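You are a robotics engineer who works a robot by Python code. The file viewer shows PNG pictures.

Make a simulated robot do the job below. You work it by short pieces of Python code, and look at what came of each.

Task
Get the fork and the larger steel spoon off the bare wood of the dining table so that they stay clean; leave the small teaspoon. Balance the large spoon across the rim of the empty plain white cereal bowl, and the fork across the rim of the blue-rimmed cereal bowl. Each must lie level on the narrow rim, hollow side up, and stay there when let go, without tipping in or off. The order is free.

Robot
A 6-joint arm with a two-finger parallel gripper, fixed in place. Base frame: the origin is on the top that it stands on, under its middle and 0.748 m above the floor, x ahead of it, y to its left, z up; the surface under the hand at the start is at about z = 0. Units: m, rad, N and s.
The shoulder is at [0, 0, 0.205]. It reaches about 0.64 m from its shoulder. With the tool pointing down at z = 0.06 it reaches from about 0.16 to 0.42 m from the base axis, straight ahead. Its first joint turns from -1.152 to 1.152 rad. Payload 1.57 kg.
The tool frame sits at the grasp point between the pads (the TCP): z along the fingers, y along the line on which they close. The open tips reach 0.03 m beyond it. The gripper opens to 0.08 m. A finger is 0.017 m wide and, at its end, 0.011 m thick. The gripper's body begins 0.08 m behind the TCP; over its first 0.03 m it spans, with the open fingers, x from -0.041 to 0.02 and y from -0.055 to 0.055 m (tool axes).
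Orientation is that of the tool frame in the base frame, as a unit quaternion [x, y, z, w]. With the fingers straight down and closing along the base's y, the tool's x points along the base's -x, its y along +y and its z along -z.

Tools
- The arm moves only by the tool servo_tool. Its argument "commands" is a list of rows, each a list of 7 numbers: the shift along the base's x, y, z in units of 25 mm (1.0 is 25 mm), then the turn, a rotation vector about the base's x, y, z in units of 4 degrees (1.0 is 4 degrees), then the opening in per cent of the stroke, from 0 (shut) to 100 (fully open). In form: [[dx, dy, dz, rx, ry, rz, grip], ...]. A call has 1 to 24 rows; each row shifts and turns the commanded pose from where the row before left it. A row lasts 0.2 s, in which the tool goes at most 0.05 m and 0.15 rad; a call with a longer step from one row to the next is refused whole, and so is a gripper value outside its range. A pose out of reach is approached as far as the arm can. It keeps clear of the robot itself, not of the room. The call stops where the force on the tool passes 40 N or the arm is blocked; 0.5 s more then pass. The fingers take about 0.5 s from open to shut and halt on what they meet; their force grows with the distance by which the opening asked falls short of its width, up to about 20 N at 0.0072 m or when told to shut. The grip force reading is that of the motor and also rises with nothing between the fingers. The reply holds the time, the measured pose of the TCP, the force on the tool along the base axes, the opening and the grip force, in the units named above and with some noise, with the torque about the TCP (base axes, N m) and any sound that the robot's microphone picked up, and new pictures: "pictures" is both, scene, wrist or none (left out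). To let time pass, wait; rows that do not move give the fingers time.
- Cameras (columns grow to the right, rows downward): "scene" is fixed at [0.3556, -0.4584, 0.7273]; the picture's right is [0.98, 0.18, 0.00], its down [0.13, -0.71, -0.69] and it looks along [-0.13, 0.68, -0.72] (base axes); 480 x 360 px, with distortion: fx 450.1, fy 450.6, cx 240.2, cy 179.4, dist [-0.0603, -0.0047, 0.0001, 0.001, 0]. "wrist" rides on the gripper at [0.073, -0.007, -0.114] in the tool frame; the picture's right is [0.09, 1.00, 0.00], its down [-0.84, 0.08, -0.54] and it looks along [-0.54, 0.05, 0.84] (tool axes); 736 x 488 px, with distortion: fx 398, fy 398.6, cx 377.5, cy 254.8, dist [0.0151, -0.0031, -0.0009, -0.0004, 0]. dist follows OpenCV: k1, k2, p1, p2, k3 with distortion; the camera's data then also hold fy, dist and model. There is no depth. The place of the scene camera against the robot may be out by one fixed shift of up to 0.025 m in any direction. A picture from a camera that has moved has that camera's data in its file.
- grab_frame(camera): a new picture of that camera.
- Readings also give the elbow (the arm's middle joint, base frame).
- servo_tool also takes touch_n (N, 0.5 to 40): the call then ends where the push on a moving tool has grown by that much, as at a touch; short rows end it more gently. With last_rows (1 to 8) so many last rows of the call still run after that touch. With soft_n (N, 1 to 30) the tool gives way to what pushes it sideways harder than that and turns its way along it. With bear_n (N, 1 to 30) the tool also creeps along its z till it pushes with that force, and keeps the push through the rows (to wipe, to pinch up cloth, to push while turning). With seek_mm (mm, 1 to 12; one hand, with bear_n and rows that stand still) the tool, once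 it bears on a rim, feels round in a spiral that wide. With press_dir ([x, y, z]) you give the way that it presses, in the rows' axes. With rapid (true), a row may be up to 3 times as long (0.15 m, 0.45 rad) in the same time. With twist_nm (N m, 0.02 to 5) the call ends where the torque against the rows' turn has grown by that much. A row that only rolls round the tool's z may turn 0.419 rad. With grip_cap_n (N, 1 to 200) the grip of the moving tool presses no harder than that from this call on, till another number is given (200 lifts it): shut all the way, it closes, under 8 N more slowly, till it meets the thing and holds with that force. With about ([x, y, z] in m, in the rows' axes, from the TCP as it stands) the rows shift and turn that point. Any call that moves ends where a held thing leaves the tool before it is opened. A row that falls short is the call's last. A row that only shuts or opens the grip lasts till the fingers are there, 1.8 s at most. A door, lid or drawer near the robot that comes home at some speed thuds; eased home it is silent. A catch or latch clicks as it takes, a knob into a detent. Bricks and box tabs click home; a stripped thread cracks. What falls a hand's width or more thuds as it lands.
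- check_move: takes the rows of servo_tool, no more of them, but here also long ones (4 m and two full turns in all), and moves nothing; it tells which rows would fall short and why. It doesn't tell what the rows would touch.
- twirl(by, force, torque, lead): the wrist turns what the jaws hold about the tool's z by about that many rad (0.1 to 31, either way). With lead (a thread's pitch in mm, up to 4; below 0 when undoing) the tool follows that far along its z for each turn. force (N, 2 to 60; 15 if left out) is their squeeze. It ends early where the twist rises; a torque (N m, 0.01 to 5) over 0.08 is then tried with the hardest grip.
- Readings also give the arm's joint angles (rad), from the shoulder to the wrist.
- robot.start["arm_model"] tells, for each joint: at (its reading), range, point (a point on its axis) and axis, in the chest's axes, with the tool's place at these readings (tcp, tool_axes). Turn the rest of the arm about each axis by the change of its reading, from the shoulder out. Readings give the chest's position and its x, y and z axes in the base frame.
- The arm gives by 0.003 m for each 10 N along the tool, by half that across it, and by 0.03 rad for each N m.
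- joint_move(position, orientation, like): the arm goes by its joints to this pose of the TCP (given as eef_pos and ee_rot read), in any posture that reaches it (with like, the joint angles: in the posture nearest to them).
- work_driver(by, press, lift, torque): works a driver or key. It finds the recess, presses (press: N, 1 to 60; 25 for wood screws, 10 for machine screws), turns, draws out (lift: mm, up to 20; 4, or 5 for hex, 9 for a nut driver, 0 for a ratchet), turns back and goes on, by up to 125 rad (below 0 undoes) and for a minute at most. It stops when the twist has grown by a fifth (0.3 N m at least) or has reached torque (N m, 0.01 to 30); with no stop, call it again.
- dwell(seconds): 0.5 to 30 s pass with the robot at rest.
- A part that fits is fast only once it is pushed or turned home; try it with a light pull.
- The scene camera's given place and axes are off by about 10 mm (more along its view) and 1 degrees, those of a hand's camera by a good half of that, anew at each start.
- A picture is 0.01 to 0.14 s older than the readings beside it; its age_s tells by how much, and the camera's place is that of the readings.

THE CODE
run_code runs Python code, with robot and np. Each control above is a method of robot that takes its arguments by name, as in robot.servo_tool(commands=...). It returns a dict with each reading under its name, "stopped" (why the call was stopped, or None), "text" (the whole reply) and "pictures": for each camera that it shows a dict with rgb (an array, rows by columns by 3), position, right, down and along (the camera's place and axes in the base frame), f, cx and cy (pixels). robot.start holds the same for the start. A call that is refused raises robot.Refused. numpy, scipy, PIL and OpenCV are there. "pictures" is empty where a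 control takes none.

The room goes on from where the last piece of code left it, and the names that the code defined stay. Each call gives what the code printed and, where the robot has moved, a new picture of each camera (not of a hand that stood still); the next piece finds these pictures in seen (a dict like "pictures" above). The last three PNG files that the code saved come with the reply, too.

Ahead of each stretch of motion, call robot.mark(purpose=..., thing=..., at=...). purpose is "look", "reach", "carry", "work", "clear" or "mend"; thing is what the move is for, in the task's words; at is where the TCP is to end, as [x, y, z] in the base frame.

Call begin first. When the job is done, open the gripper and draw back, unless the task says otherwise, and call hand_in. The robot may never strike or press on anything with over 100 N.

Request:
begin()

```text
The code runs in /workdir/runs/start0.
time_s: 0.0
eef_pos: [0.2211, -0.0603, 0.2918]
ee_rot: [0.001, 1.0, 0.001, 0.001]
contact_force: [-0.4, 0.7, 0.2]
torque: [0.0, -0.03, 0.0]
opening: 0.0799
grip_force: 0.1
joint angles: [0.089, 0.105, 0.0, 1.171, 0.0, 1.864, -0.089]
elbow: [0.0467, -0.0024, 0.4283]
chest position: [-0.0002, -0.0003, 0.2053]
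chest axes: [[1.0, 0.0, 0.0], [0.0, 1.0, 0.0], [0.0, 0.0, 1.0]]
at 0 s; pictures: scene, wrist
```

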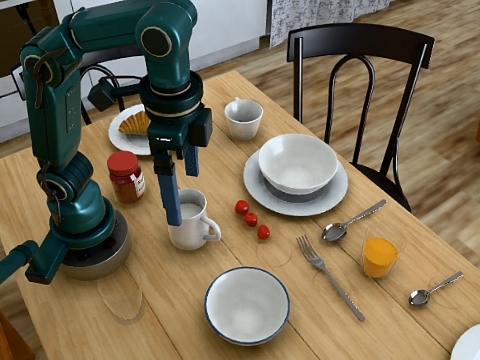

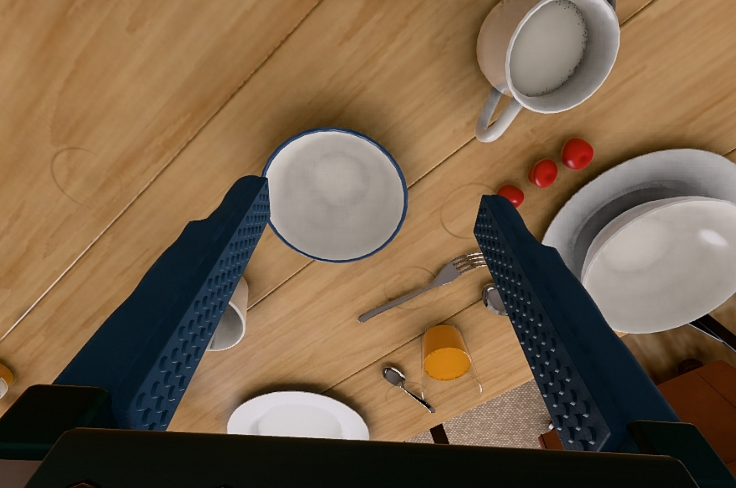

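```python
import cv2, numpy as np
from PIL import Image
st=robot.start
for k,v in st.items():
    if k not in('pictures',): print(k, v)
for c,p in st['pictures'].items():
    print(c,{k:(v if k!='rgb' else v.shape) for k,v in p.items()})
def save(p,name,s=3,box=None):
    im=Image.fromarray(np.asarray(p['rgb']).astype(np.uint8))
    if box: im=im.crop(box)
    im=im.resize((int(im.width*s),int(im.height*s)),Image.BICUBIC); im.save(name)
save(st['pictures']['scene'],'s0.png',3)
save(st['pictures']['wrist'],'w0.png',2)
```

```text
stopped None
text time_s: 0.0
eef_pos: [0.2211, -0.0603, 0.2918]
ee_rot: [0.001, 1.0, 0.001, 0.001]
contact_force: [-0.4, 0.7, 0.2]
torque: [0.0, -0.03, 0.0]
opening: 0.0799
grip_force: 0.1
joint angles: [0.089, 0.105, 0.0, 1.171, 0.0, 1.864, -0.089]
elbow: [0.0467, -0.0024, 0.4283]
chest position: [-0.0002, -0.0003, 0.2053]
chest axes: [[1.0, 0.0, 0.0], [0.0, 1.0, 0.0], [0.0, 0.0, 1.0]]
time_s 0.0
eef_pos [0.2211, -0.0603, 0.2918]
ee_rot [0.001, 1.0, 0.001, 0.001]
contact_force [-0.4, 0.7, 0.2]
torque [0.0, -0.03, 0.0]
opening 0.0799
grip_force 0.1
joint angles [0.089, 0.105, 0.0, 1.171, 0.0, 1.864, -0.089]
elbow [0.0467, -0.0024, 0.4283]
chest position [-0.0002, -0.0003, 0.2053]
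chest axes [[1.0, 0.0, 0.0], [0.0, 1.0, 0.0], [0.0, 0.0, 1.0]]
arm_model {'at': [0.08954, 0.10507, 0.0, 1.17094, -0.00035, 1.86314, -0.08831], 'range': [[-1.11701, 1.11701], [-1.46608, 2.05949], [0.0, 0.0], [0.03491, 2.56563], [-2.86234, 2.86234], [-2.00713, 2.00713], [-3.00197, 3.00197]], 'point': [[0.0, 0.0, -0.105], [0.0, 0.0, 0.0], [0.0071, -0.0006, 0.0677], [0.0469, -0.0042, 0.2231], [0.0991, -0.0089, 0.2635], [0.2207, -0.0604, 0.3017], [0.2208, -0.0604, 0.2427]], 'axis': [[0.0, 0.0, -1.0], [0.0895, 0.996, 0.0], [0.0, 0.0, 0.0], [0.0895, 0.996, 0.0], [0.953, -0.0856, 0.2906], [0.0896, 0.996, -0.0003], [0.0024, -0.0005, -1.0]], 'slides': [False, False, False, False, False, False, False], 'tcp': [0.2212, -0.0605, 0.0877], 'tool_axes': [[-1.0, 0.0014, -0.0024], [0.0014, 1.0, -0.0005], [0.0024, -0.0005, -1.0]]}
scene {'position': array([ 0.3556, -0.4584,  0.7273]), 'right': array([0.9832, 0.1825, 0.    ]), 'down': array([ 0.1314, -0.7082, -0.6937]), 'along': array([-0.1266,  0.6821, -0.7203]), 'f': 450.1, 'cx': 240.2, 'cy': 179.4, 'fy': 450.6, 'dist': array([-0.0603, -0.0047,  0.0001,  0.001 ,  0.    ]), 'model': 'radial', 'age_s': 0.023, 'rgb': (360, 480, 3)}
wrist {'position': array([ 0.146 , -0.0672,  0.4061]), 'right': array([-0.0887,  0.9961, -0.0016]), 'down': array([0.8362, 0.0754, 0.5432]), 'along': array([ 0.5412,  0.0468, -0.8396]), 'f': 398.0, 'cx': 377.5, 'cy': 254.8, 'fy': 398.6, 'dist': array([ 0.0151, -0.0031, -0.0009, -0.0004,  0.    ]), 'model': 'radial', 'age_s': 0.035, 'rgb': (488, 736, 3)}
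at 0 s; pictures: s0.png, w0.png
```

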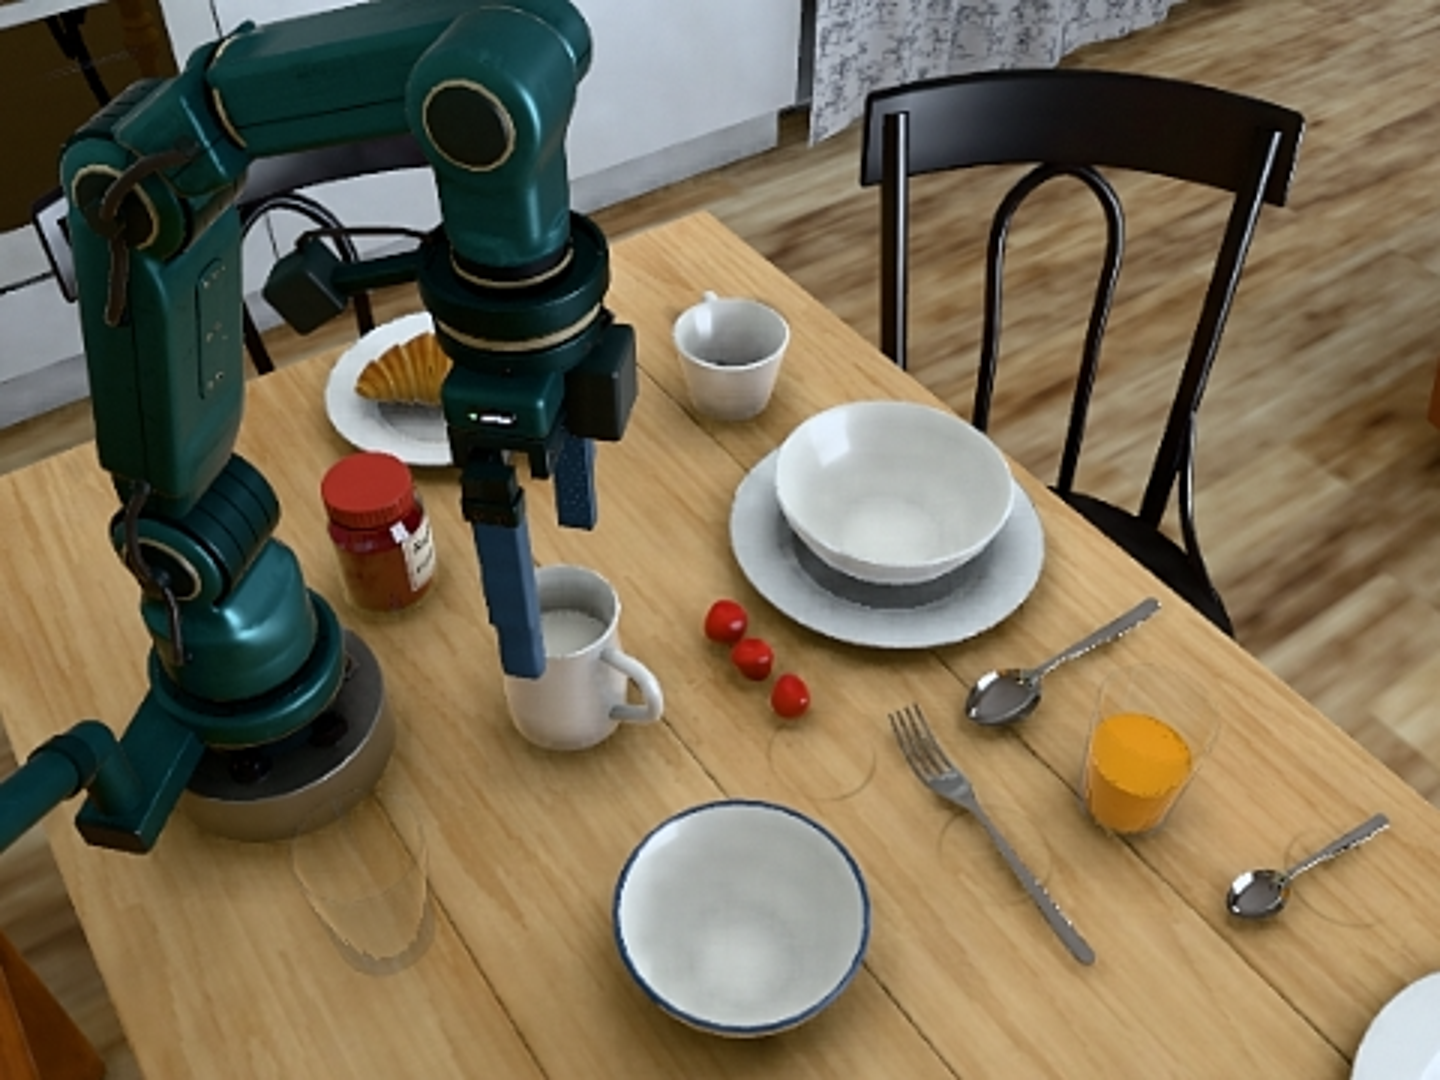

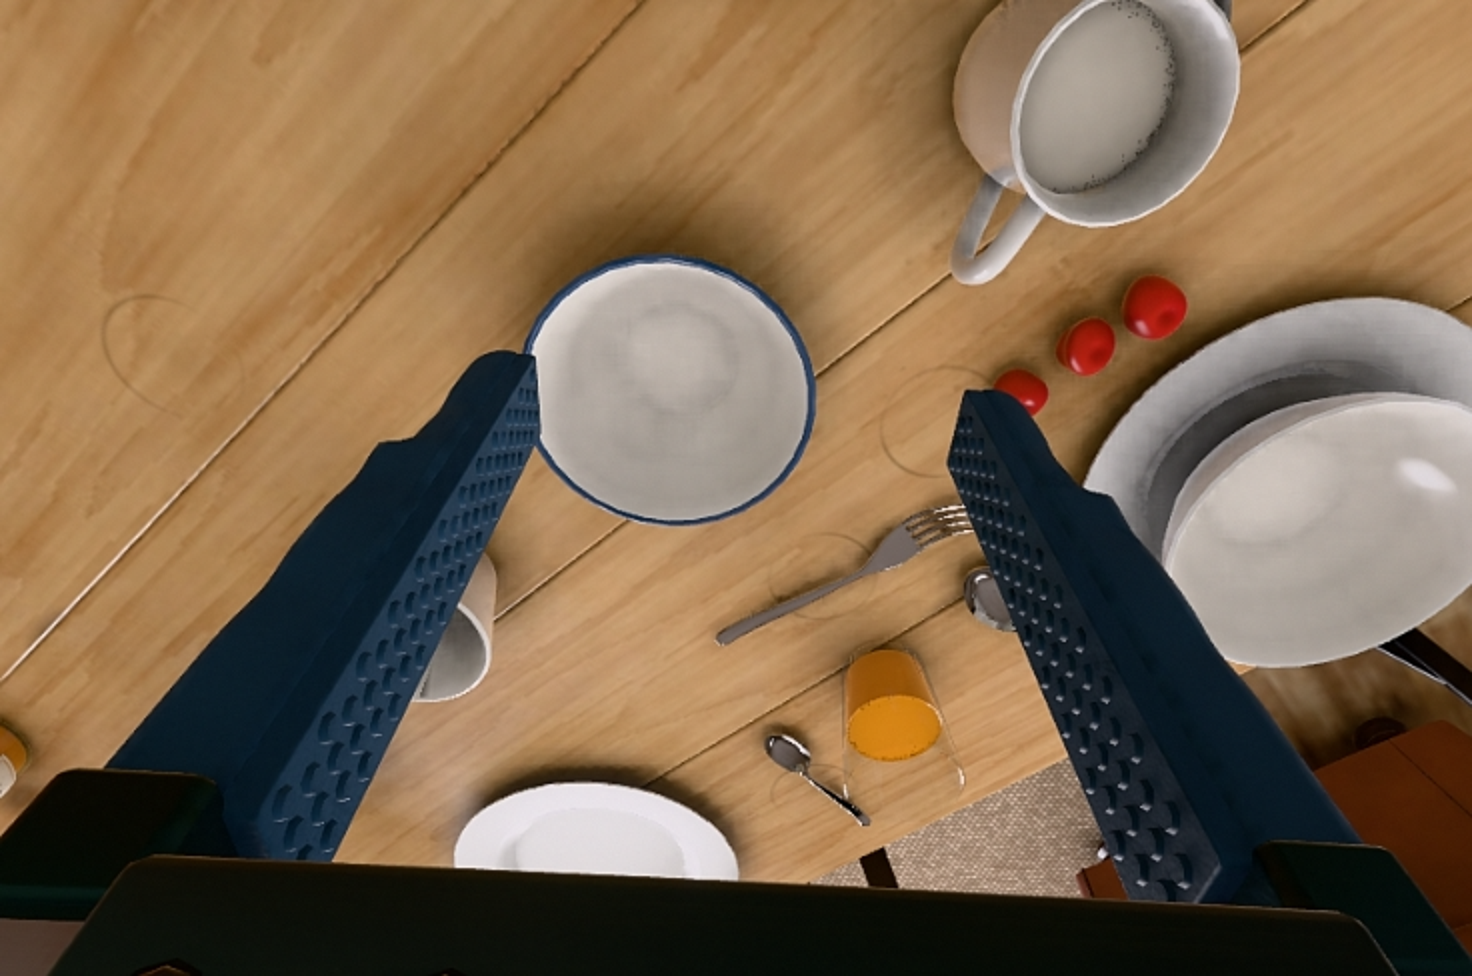

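```python
def K(p): return np.array([[p['f'],0,p['cx']],[0,p['fy'],p['cy']],[0,0,1.]])
def Rm(p): return np.array([p['right'],p['down'],p['along']],float)
def ray(p,uv):
    uv=np.atleast_2d(np.array(uv,float))
    n=cv2.undistortPoints(uv.reshape(-1,1,2),K(p),np.array(p['dist'],float)).reshape(-1,2)
    d=np.c_[n,np.ones(len(n))]@Rm(p)
    return d/np.linalg.norm(d,axis=1,keepdims=True)
def onz(p,uv,z=0):
    d=ray(p,uv); o=np.array(p['position'])
    return o+d*((z-o[2])/d[:,2])[:,None]
def proj(p,X):
    X=np.atleast_2d(np.array(X,float)); c=(X-np.array(p['position']))@Rm(p).T
    return cv2.projectPoints(c.reshape(-1,1,3),np.zeros(3),np.zeros(3),K(p),np.array(p['dist'],float))[0].reshape(-1,2)
def tri(obs):
    A=np.zeros((3,3));b=np.zeros(3)
    for p,uv in obs:
        d=ray(p,uv)[0];M=np.eye(3)-np.outer(d,d);A+=M;b+=M@np.array(p['position'])
    X=np.linalg.solve(A,b)
    return X,[np.round(proj(p,X)[0]-uv,1) for p,uv in obs]
def avg(cam,n=8):
    fr=[]
    for i in range(n):
        r=robot.grab_frame(camera=cam); p=r['pictures'][cam]; fr.append(np.asarray(p['rgb']).astype(float))
    q=dict(p); q['rgb']=np.clip(np.mean(fr,0),0,255).astype(np.uint8); q['std']=np.std(fr,0).mean()
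    return q
S0=avg('scene'); W0=avg('wrist')
print(S0['std'],W0['std'],W0['position'],W0['along'])
def zoom(p,name,box,s=6,step=10,pts=None):
    x0,y0,x1,y1=box
    im=cv2.resize(np.asarray(p['rgb'])[y0:y1,x0:x1],None,fx=s,fy=s,interpolation=cv2.INTER_CUBIC).copy()
    for x in range((x0//step+1)*step,x1,step):
        X=int((x-x0+.5)*s); cv2.line(im,(X,0),(X,8),(0,255,255),1); cv2.putText(im,str(x),(X-12,20),0,.38,(0,255,255),1)
    for y in range((y0//step+1)*step,y1,step):
        Y=int((y-y0+.5)*s); cv2.line(im,(0,Y),(8,Y),(0,255,255),1); cv2.putText(im,str(y),(10,Y+4),0,.38,(0,255,255),1)
    if pts is not None:
        for u,v in pts: cv2.circle(im,(int((u-x0+.5)*s),int((v-y0+.5)*s)),2,(255,0,255),-1)
    Image.fromarray(im).save(name)
zoom(S0,'a.png',(280,185,420,330),8)
zoom(W0,'b.png',(345,230,525,420),7)
zoom(S0,'c.png',(190,120,360,355),5)
```

```text
0.6851642150701011 3.7494838405216715 [ 0.146  -0.0672  0.4061] [ 0.5412  0.0468 -0.8396]
at 0 s; pictures: a.png, b.png, c.png
```

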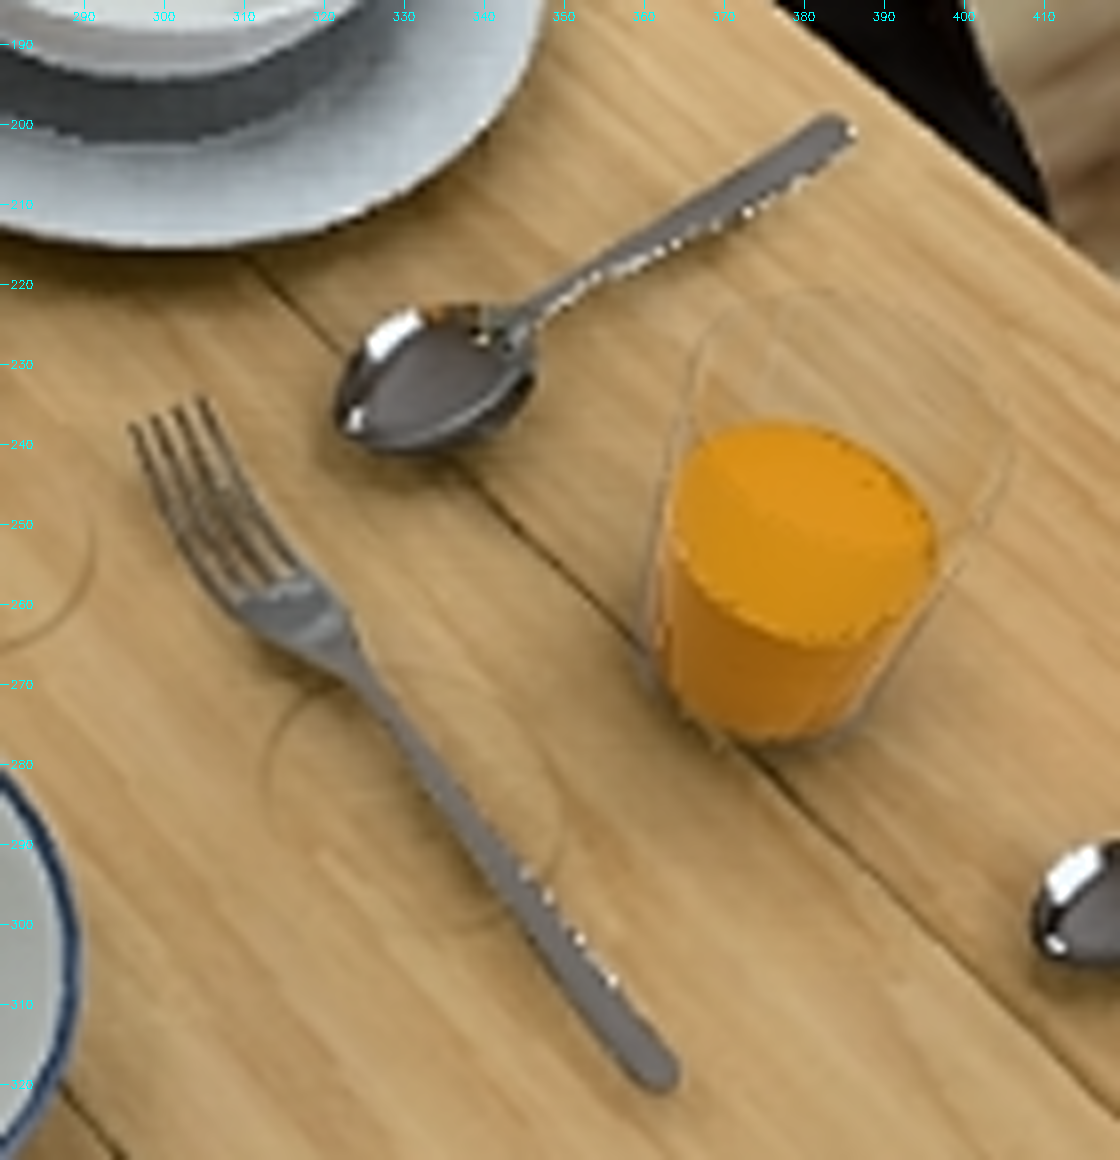

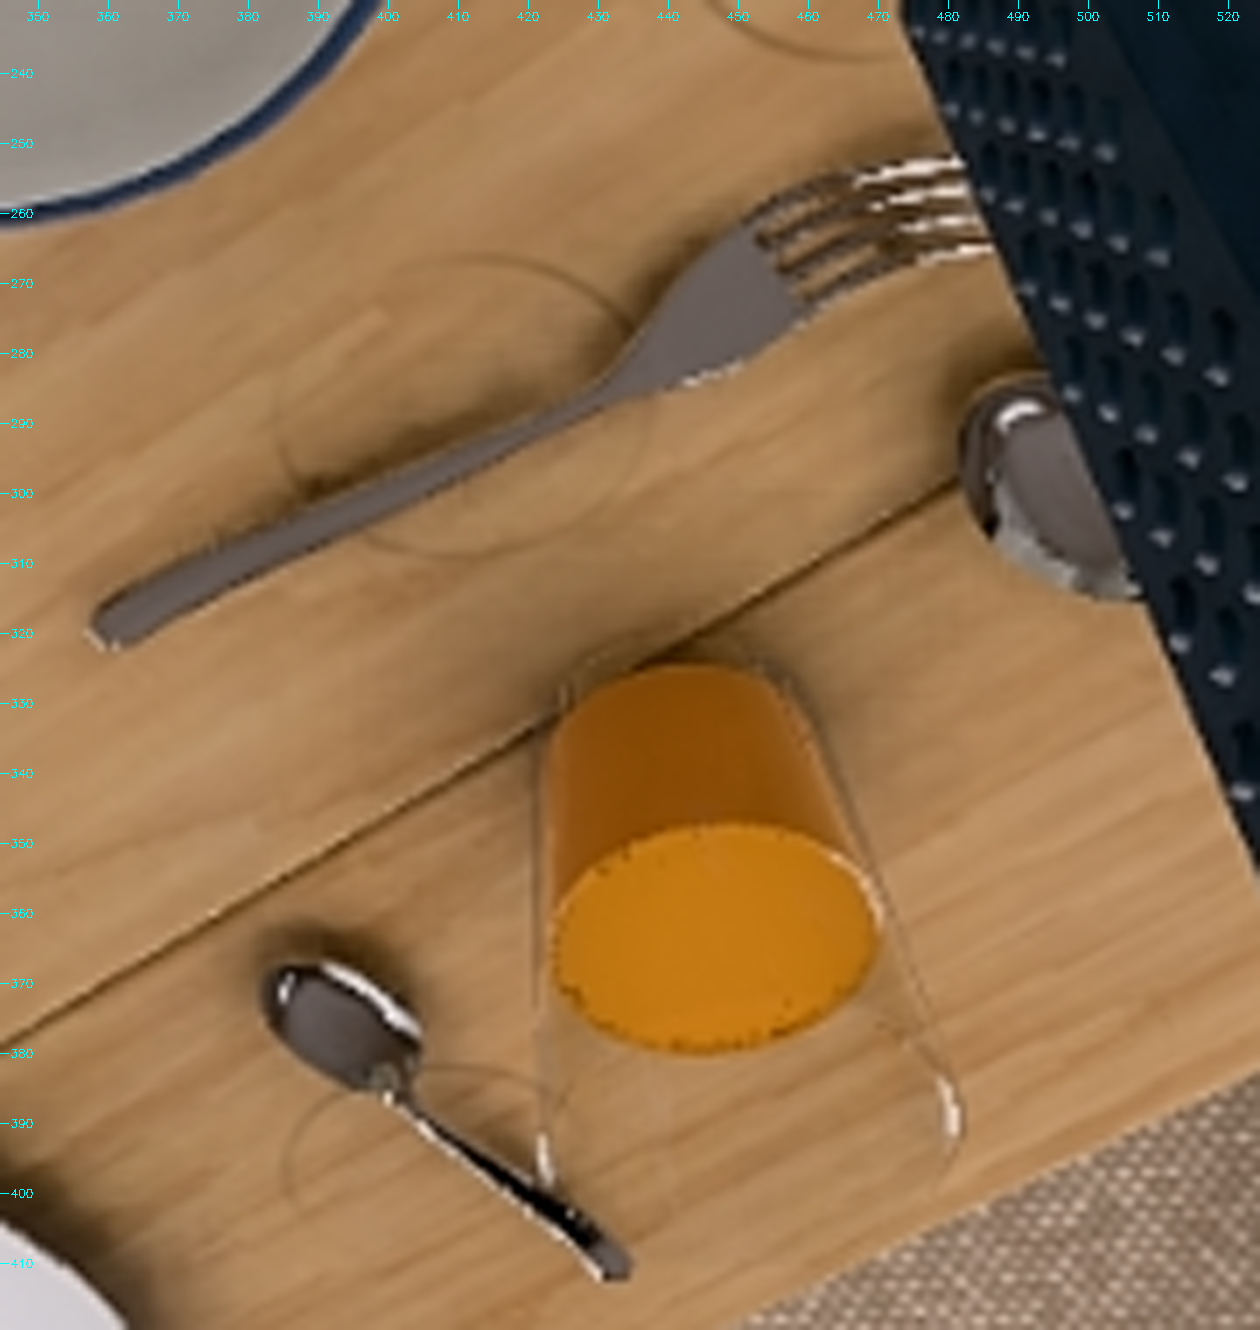

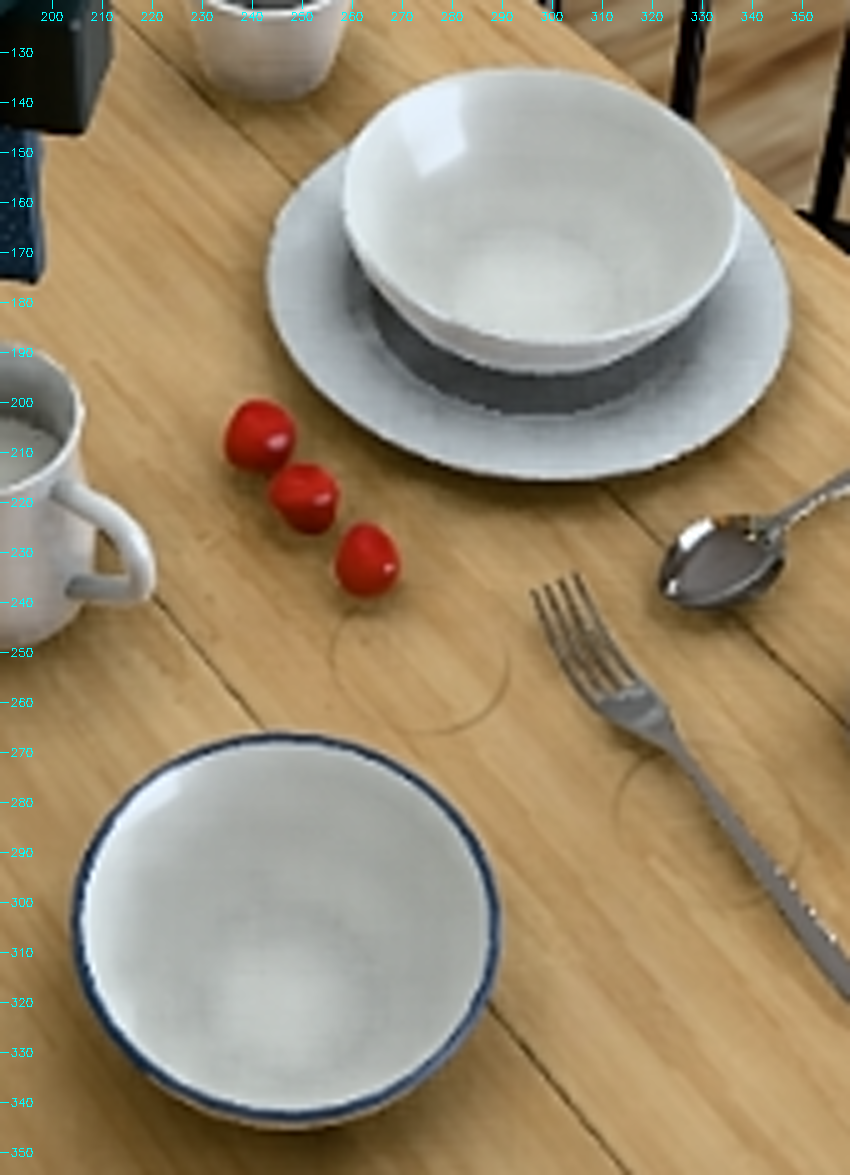

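```python
np.set_printoptions(precision=4,suppress=True,linewidth=150)
pairs={'fork end':((362.3,320.3),(358.5,320.3)),
'fork neck':((324.3,268.5),(431,285.3)),
'fork root':((312.3,257.5),(455.5,267.5)),
'tsp end':((462,273),(433,411)),
'tom1':((241.3,206.5),(577.2,153.7)),
'tom2':((250.4,219),(543,173)),
'tom3':((262.8,231.3),(510,196)),
'juice top':((379.8,250.5),(446.7,363.3)),
'ring1':((273,252.5),(467.5,210.5)),
'ring2':((331,285),(410.5,287))}
for k,(a,b) in pairs.items():
    print(k,onz(S0,a)[0],onz(W0,b)[0],tri([(S0,a),(W0,b)]))
for k,a in {'sp tip':(322,237.5),'sp end':(385.5,199.5),'sp neck':(344.5,224.5),'fork tip':(300.3,235.7)}.items(): print(k,onz(S0,a,0.005)[0])
zoom(W0,'a.png',(255,115,425,275),7)
zoom(W0,'b.png',(530,135,736,345),6)
zoom(S0,'c.png',(390,255,480,360),8)
```

```text
fork end [ 0.4982 -0.0648  0.    ] [ 0.5156 -0.0609  0.    ] (array([ 0.4996, -0.0653,  0.0114]), [array([ 2.1, -2.7]), array([-2.9, -3.4])])
fork neck [0.4267 0.0296 0.    ] [ 0.4478  0.0277 -0.    ] (array([0.4267, 0.0186, 0.0233]), [array([ 1.4, -1.9]), array([-2.5, -2.7])])
fork root [0.4024 0.0504 0.    ] [0.4178 0.0534 0.    ] (array([0.4038, 0.0449, 0.0151]), [array([ 1.4, -2. ]), array([-2.7, -2.9])])
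tsp end [0.686 0.065 0.   ] [0.7003 0.072  0.    ] (array([0.6856, 0.0654, 0.0068]), [array([ 1. , -2.2]), array([-2.1, -2.3])])
tom1 [0.2446 0.1524 0.    ] [0.2648 0.1511 0.    ] (array([0.2517, 0.1279, 0.0352]), [array([ 1.3, -1.8]), array([-3.4, -3.2])])
tom2 [0.2692 0.1225 0.    ] [0.2884 0.1225 0.    ] (array([0.2748, 0.1043, 0.0294]), [array([ 1.5, -1.9]), array([-3.4, -3.5])])
tom3 [0.2992 0.0956 0.    ] [0.3176 0.0947 0.    ] (array([0.3033, 0.0802, 0.0264]), [array([ 1.4, -1.8]), array([-2.9, -3.1])])
juice top [0.5318 0.0903 0.    ] [0.588  0.0739 0.    ] (array([0.5192, 0.0496, 0.0598]), [array([ 1. , -1.9]), array([-2.2, -2.3])])
ring1 [0.3263 0.0483 0.    ] [0.3392 0.0517 0.    ] (array([0.3294, 0.0439, 0.0132]), [array([ 1.6, -1.9]), array([-2.9, -3.2])])
ring2 [ 0.4409 -0.0039  0.    ] [ 0.4529  0.0019 -0.    ] (array([ 0.4429, -0.0033,  0.0073]), [array([ 1.7, -2.2]), array([-2.7, -3.1])])
sp tip [0.4176 0.0979 0.005 ]
sp end [0.5464 0.2237 0.005 ]
sp neck [0.4609 0.139  0.005 ]
fork tip [0.3747 0.0945 0.005 ]
at 0 s; pictures: a.png, b.png, c.png
```

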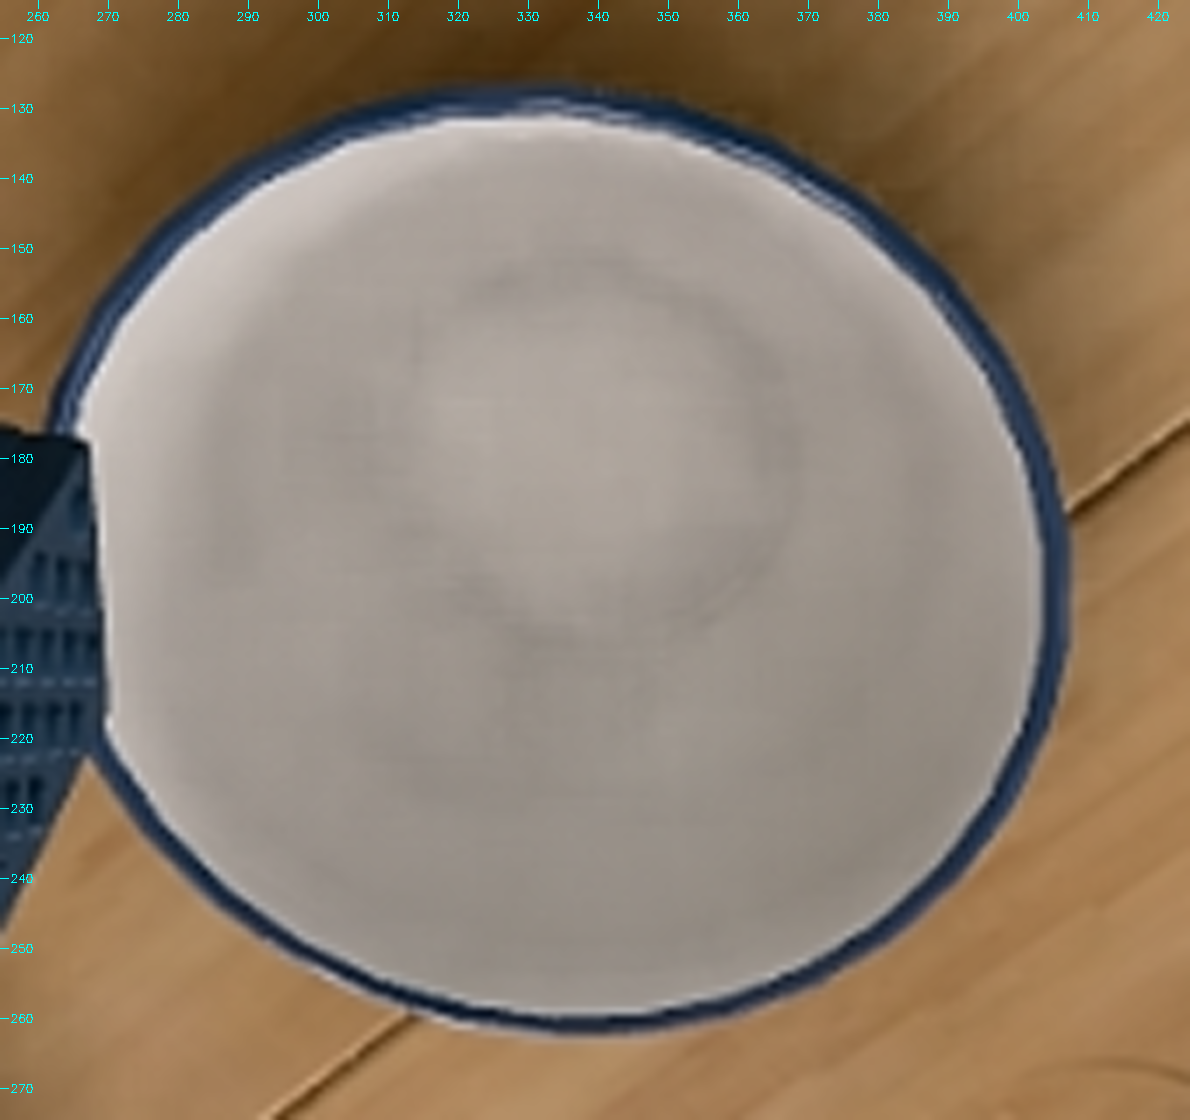

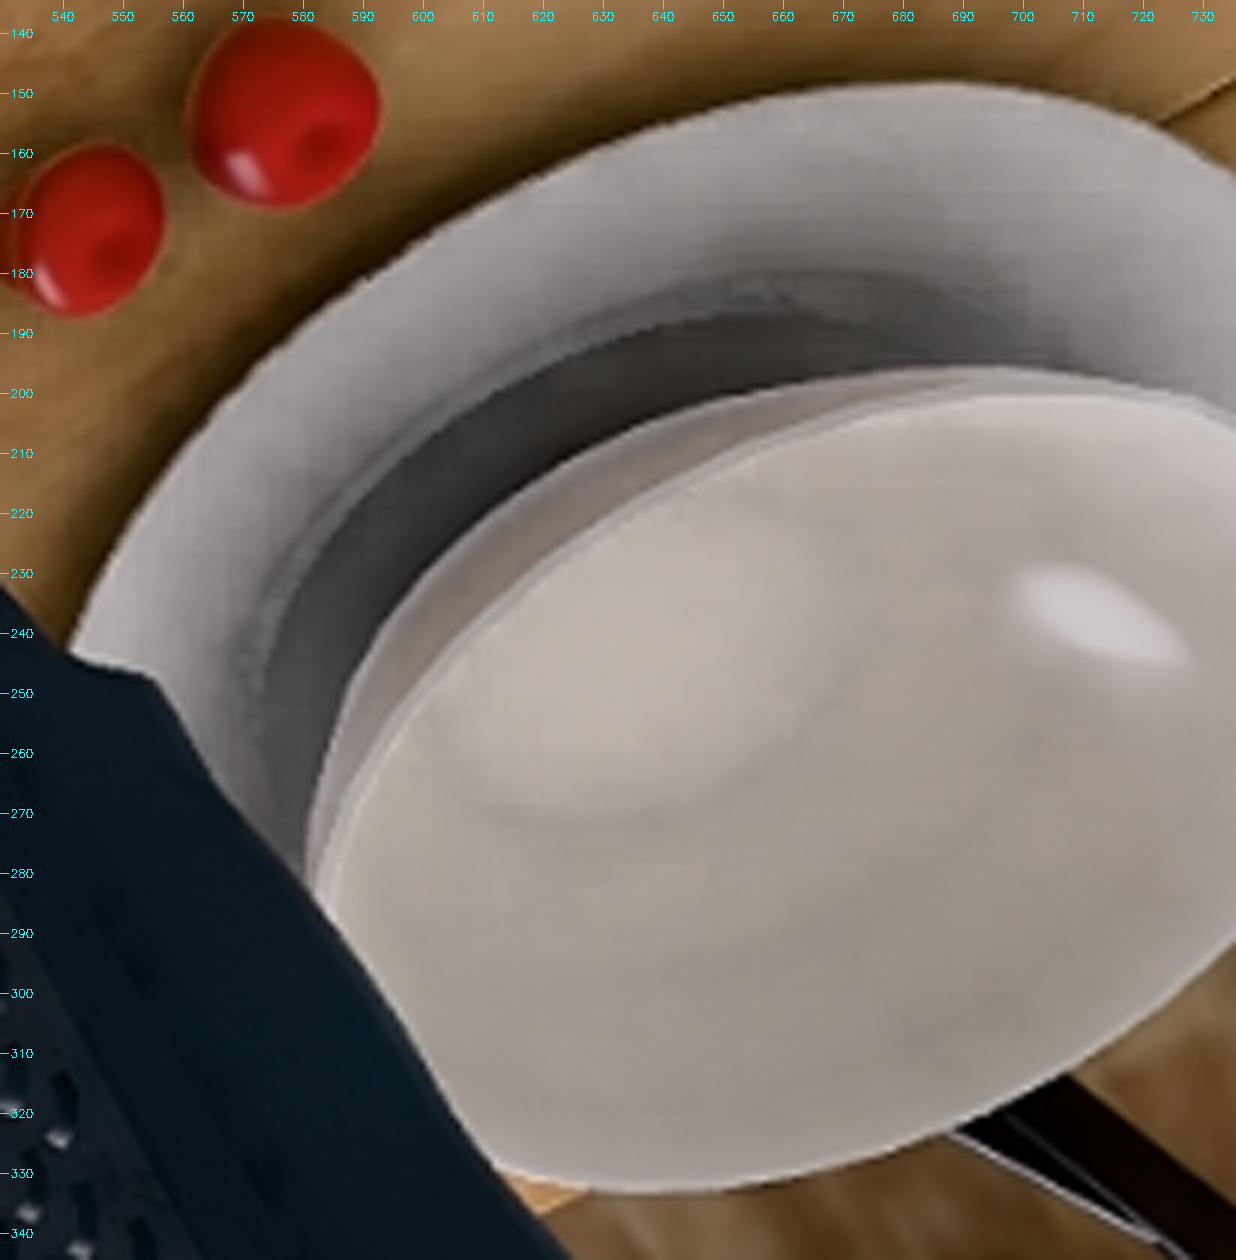

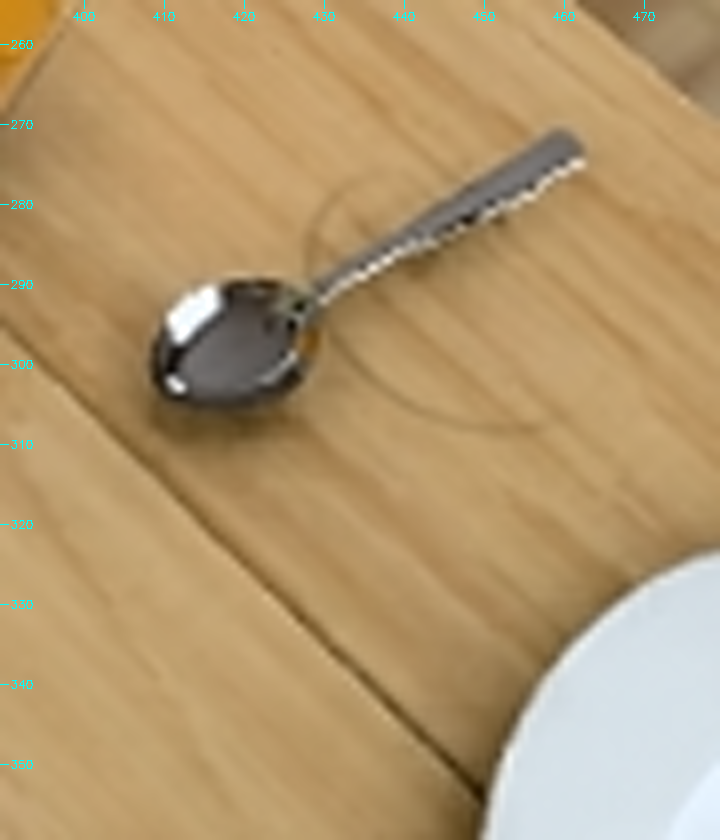

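```python
from scipy.spatial.transform import Rotation as Rot
from scipy.optimize import least_squares
from scipy import ndimage as ndi
am=robot.start['arm_model']; CH=np.array([0,0,0.205])
def fk(q,links=False):
    R=np.eye(3);t=np.zeros(3);pts=[]
    for i in range(7):
        a=np.array(am['axis'][i]);p=np.array(am['point'][i])
        pts.append(R@p+t+CH)
        if np.linalg.norm(a)<.5: continue
        Ri=Rot.from_rotvec(a/np.linalg.norm(a)*(q[i]-am['at'][i])).as_matrix()
        t=t+R@(p-Ri@p);R=R@Ri
    P=R@np.array(am['tcp'])+t+CH; RR=R@np.array(am['tool_axes']).T
    return (P,RR,pts) if links else (P,RR)
idx=[0,1,3,4,5,6]; rng=np.array(am['range'])[idx]
def ik(P,R,q0=None):
    q0=np.array(am['at'] if q0 is None else q0,float)
    def f(x):
        q=np.zeros(7);q[idx]=x;p,r=fk(q)
        return np.r_[p-P,0.2*Rot.from_matrix(r@R.T).as_rotvec()]
    s=least_squares(f,np.clip(q0[idx],rng[:,0]+1e-4,rng[:,1]-1e-4),bounds=(rng[:,0],rng[:,1]))
    q=np.zeros(7);q[idx]=s.x
    return q,np.linalg.norm(s.fun)
R0=np.diag([-1.,1,-1])
def Rt(yaw,tilt,roll=0): # degrees: fingers lean toward horizontal direction yaw
    return Rot.from_euler('z',yaw,degrees=True).as_matrix()@Rot.from_euler('x',roll,degrees=True).as_matrix()@Rot.from_euler('y',-tilt,degrees=True).as_matrix()@R0
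for nm,tip,yaw in (('fork',(0.455,0.005,0.003),-52),('fork',(0.465,0.0,0.003),-52),('spoon',(0.485,0.155,0.003),44),('spoon',(0.495,0.16,0.003),44)):
    for tl in (15,20,25,30,35,40):
        R=Rt(yaw,tl);P=np.array(tip)-0.03*R[:,2];q,e=ik(P,R)
        print(nm,tl,q,round(e,4),'cam',P+R@np.array([.073,-.007,-.114]))
def samp(img,uv): return ndi.map_coordinates(img,[uv[:,1],uv[:,0]],order=1,mode='nearest')
def blue_rim(p,c,r0,r1,n=90):
    im=np.asarray(p['rgb']).astype(float); sc=(im[...,2]+5)/(im[...,0]+5)
    out=[]
    for a in np.linspace(0,2*np.pi,n,endpoint=False):
        rr=np.arange(r0,r1,.25);uv=np.array(c)+rr[:,None]*[np.cos(a),np.sin(a)];v=samp(sc,uv)
        w=np.clip(v-1.15,0,None)
        if w.sum()>0 and (w>0).sum()<28 and np.ptp(rr[w>0])<8: out.append((uv*w[:,None]).sum(0)/w.sum())
    return np.array(out)
bS=blue_rim(S0,(247,305),30,50);bW=blue_rim(W0,(334,195),55,85)
def circ(P):
    A=np.c_[2*P[:,0],2*P[:,1],np.ones(len(P))];s=np.linalg.lstsq(A,(P[:,:2]**2).sum(1),rcond=None)[0]
    r=np.sqrt(s[2]+s[0]**2+s[1]**2);return np.r_[s[:2],r,np.std(np.linalg.norm(P[:,:2]-s[:2],axis=1))]
wS=np.array([(258.6,160),(261,149),(270,139.3),(280,135),(292,133.3),(305,134.5),(318,139.5),(330,149),(336.5,162),(333,174),(323,183),(310,187.3),(298,188),(284,185.5),(270,178.5),(261,169)])
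wW=np.array([(584,284),(590,267),(600,251),(620,231.5),(640,217),(660,207.5),(680,201.5),(700,199.3),(720,200.5),(735,205.5),(735,289.5),(720,302),(700,314.5),(680,324),(660,330),(640,332),(620,330)])
for z in (.05,.06,.07,.08,.09): print(z,circ(onz(S0,bS,z)),circ(onz(W0,bW,z)),'|',circ(onz(S0,wS,z)),circ(onz(W0,wW,z)))
```

```text
fork 15 [-0.2243  1.2464  0.      0.58   -0.2529  1.2126  1.2086] 0.0 cam [0.3831 0.0856 0.1232]
fork 20 [-0.2656  1.1455  0.      0.8508 -0.375   1.0373  1.3479] 0.0 cam [0.3769 0.0936 0.1133]
fork 25 [-0.3046  1.0922  0.      1.0316 -0.5187  0.9245  1.5096] 0.0 cam [0.3713 0.1008 0.1027]
fork 30 [-0.3402  1.0627  0.      1.1719 -0.6817  0.8518  1.6926] 0.0 cam [0.3662 0.1072 0.0912]
fork 35 [-0.3719  1.0513  0.      1.2813 -0.8537  0.8167  1.8853] 0.0 cam [0.3618 0.1129 0.0791]
fork 40 [-0.4003  1.0556  0.      1.362  -1.0188  0.8168  2.0709] 0.0 cam [0.3581 0.1177 0.0664]
fork 15 [-0.209   1.3889  0.      0.2741 -0.2416  1.3564  1.1524] 0.0031 cam [0.3931 0.0806 0.1232]
fork 20 [-0.2484  1.2357  0.      0.6547 -0.3533  1.1307  1.2883] 0.0 cam [0.3869 0.0886 0.1133]
fork 25 [-0.2869  1.155   0.      0.8932 -0.4919  0.9831  1.4482] 0.0 cam [0.3813 0.0958 0.1027]
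fork 30 [-0.3221  1.1135  0.      1.0585 -0.6502  0.892   1.627 ] 0.0 cam [0.3762 0.1022 0.0912]
fork 35 [-0.3533  1.0945  0.      1.1837 -0.8207  0.8429  1.8181] 0.0 cam [0.3718 0.1079 0.0791]
fork 40 [-0.381   1.0932  0.      1.276  -0.9887  0.8316  2.0058] 0.0 cam [0.3681 0.1127 0.0664]
spoon 15 [-0.3447  1.4006  0.      0.2019  0.1017  1.2257 -0.4374] 0.021 cam [0.4123 0.0751 0.1232]
spoon 20 [-0.3201  1.4094  0.      0.1907  0.1542  1.1966 -0.4762] 0.0089 cam [0.4051 0.0681 0.1133]
spoon 25 [-0.2942  1.2945  0.      0.4542  0.2294  1.0115 -0.5583] 0.0 cam [0.3985 0.0617 0.1027]
spoon 30 [-0.2693  1.1619  0.      0.7702  0.3501  0.7715 -0.6968] 0.0 cam [0.3926 0.056  0.0912]
spoon 35 [-0.2397  1.1014  0.      0.9361  0.5167  0.625  -0.8777] 0.0 cam [0.3874 0.0511 0.0791]
spoon 40 [-0.2026  1.0714  0.      1.0422  0.742   0.5346 -1.1204] 0.0 cam [0.3831 0.0468 0.0664]
spoon 15 [-0.3506  1.4054  0.      0.2028  0.097   1.1926 -0.4306] 0.0286 cam [0.4223 0.0801 0.1232]
spoon 20 [-0.3271  1.4146  0.      0.1916  0.1491  1.1628 -0.4686] 0.0165 cam [0.4151 0.0731 0.1133]
spoon 25 [-0.3014  1.4266  0.      0.179   0.2079  1.133  -0.5143] 0.0047 cam [0.4085 0.0667 0.1027]
spoon 30 [-0.2756  1.2533  0.      0.578   0.3158  0.8648 -0.6438] 0.0 cam [0.4026 0.061  0.0912]
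spoon 35 [-0.2482  1.164   0.      0.8059  0.4696  0.6809 -0.8139] 0.0 cam [0.3974 0.0561 0.0791]
spoon 40 [-0.2145  1.122   0.      0.9375  0.6777  0.569  -1.038 ] 0.0 cam [0.3931 0.0518 0.0664]
0.05 [ 0.2988 -0.094   0.0688  0.0003] [ 0.3172 -0.0955  0.0701  0.0002] | [0.3475 0.2662 0.0856 0.001 ] [0.3706 0.2693 0.0868 0.0008]
0.06 [ 0.2997 -0.0994  0.0678  0.0003] [ 0.3124 -0.0947  0.0681  0.0002] | [0.3476 0.2555 0.0844 0.001 ] [0.3643 0.2599 0.0844 0.0008]
0.07 [ 0.3005 -0.1048  0.0667  0.0003] [ 0.3076 -0.0939  0.0662  0.0002] | [0.3477 0.2448 0.0831 0.0009] [0.358  0.2504 0.082  0.0007]
0.08 [ 0.3013 -0.1102  0.0657  0.0002] [ 0.3028 -0.0931  0.0642  0.0002] | [0.3478 0.2341 0.0818 0.0009] [0.3517 0.241  0.0795 0.0007]
0.09 [ 0.3022 -0.1155  0.0647  0.0002] [ 0.2979 -0.0923  0.0622  0.0002] | [0.3479 0.2234 0.0806 0.0009] [0.3454 0.2315 0.0771 0.0007]
at 0 s; pictures: none, as the robot has not moved
```

```python
# align scene camera to wrist camera (first pass) with table points and rims
def adj(p,x):
    q=dict(p);R=Rot.from_rotvec(x[3:6]).as_matrix()
    q['position']=np.array(p['position'])+x[:3]
    for k in('right','down','along'): q[k]=R@np.array(p[k])
    return q
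def ortho(p,x0,x1,y0,y1,res=.0005,z=0):
    xs=np.arange(x0,x1,res);ys=np.arange(y1,y0,-res);X,Y=np.meshgrid(xs,ys)
    P=np.c_[X.ravel(),Y.ravel(),np.full(X.size,z)];c=(P-p['position'])@Rm(p).T
    x=c[:,0]/c[:,2];y=c[:,1]/c[:,2];r2=x*x+y*y;k1,k2,p1,p2,_=p['dist'];g=1+k1*r2+k2*r2*r2
    u=p['f']*(x*g+2*p1*x*y+p2*(r2+2*x*x))+p['cx'];v=p['fy']*(y*g+p1*(r2+2*y*y)+2*p2*x*y)+p['cy']
    u[(c[:,2]<=0)|(r2>2.5)]=-10
    return cv2.remap(np.asarray(p['rgb']),u.reshape(X.shape).astype('f4'),v.reshape(X.shape).astype('f4'),cv2.INTER_CUBIC)
zs={'fork end':.003,'fork neck':.012,'fork root':.004,'tsp end':.003,'tom1':.016,'tom2':.015,'ring1':0,'ring2':0}
def f(x):
    S=adj(S0,x);r=[]
    for k,(a,b) in pairs.items():
        X,e=tri([(S,a),(W0,b)]); r+=list(proj(S,X)[0]-a)+list(proj(W0,X)[0]-b)
        if k in zs: r.append((X[2]-zs[k])/.003)
    for a,b,z in((bS,bW,x[6]),(wS,wW,x[7])):
        r+=list((circ(onz(S,a,z))[:3]-circ(onz(W0,b,z))[:3])/.0007)
    return np.r_[r,x[:3]/.015,x[3:6]/.015]
s=least_squares(f,np.r_[np.zeros(6),.06,.07],x_scale=.01);print(s.x,np.abs(s.fun).max())
S1=adj(S0,s.x)
for k,(a,b) in pairs.items(): print(k,tri([(S1,a),(W0,b)]))
def ring(c,r,z,n=60):
    a=np.linspace(0,2*np.pi,n,endpoint=False);return np.c_[c[0]+r*np.cos(a),c[1]+r*np.sin(a),np.full(n,z)]
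G=tri([(S1,pairs['juice top'][0]),(W0,pairs['juice top'][1])])[0]
pts=np.r_[ring(G,.027,0),ring(G,.036,.09)]
def enh(p):
    q=dict(p);im=np.asarray(p['rgb']).astype(float);q['rgb']=np.clip(im+2*(im-cv2.GaussianBlur(im,(0,0),3)),0,255).astype('u1');return q
zoom(enh(S1),'a.png',(345,205,425,290),10,pts=proj(S1,pts))
zoom(enh(W0),'b.png',(405,310,500,425),8,pts=proj(W0,pts))
Pt=np.array(st['eef_pos']);Rr=Rot.from_quat(st['ee_rot']).as_matrix()
bx=np.array([[x,y,z] for x in(-.041,.02) for y in(-.055,.055) for z in(-.08,-.11)]+[[.073,-.007,-.114]]+[[x,y,.03] for x in(-.0085,.0085) for y in(-.051,-.04,.04,.051)])
zoom(S1,'c.png',(70,50,240,240),6,pts=proj(S1,Pt+bx@Rr.T))
```

```text
[ 0.0094  0.005   0.0008 -0.0006 -0.0055  0.001   0.06    0.0665] 1.0490668295295396
fork end (array([ 0.5109, -0.0614,  0.0046]), [array([ 0.2, -0.3]), array([-0.3, -0.3])])
fork neck (array([0.438 , 0.0249, 0.0139]), [array([-0.2,  0.2]), array([0.3, 0.4])])
fork root (array([0.415 , 0.0523, 0.0044]), [array([-0.1,  0.1]), array([0.1, 0.1])])
tsp end (array([ 0.7001,  0.0719, -0.0001]), [array([ 0. , -0.1]), array([-0.1, -0.1])])
tom1 (array([0.2599, 0.142 , 0.0172]), [array([-0. ,  0.1]), array([0.1, 0.1])])
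tom2 (array([0.2836, 0.1162, 0.0135]), [array([ 0., -0.]), array([-0., -0.])])
tom3 (array([0.3127, 0.0902, 0.0125]), [array([-0.2,  0.2]), array([0.3, 0.4])])
juice top (array([0.5319, 0.0562, 0.052 ]), [array([-0.1,  0.2]), array([0.3, 0.3])])
ring1 (array([0.339 , 0.0517, 0.0012]), [array([-0.2,  0.2]), array([0.3, 0.3])])
ring2 (array([ 0.4542,  0.0023, -0.0016]), [array([-0.,  0.]), array([0., 0.])])
at 0 s; pictures: a.png, b.png, c.png
```

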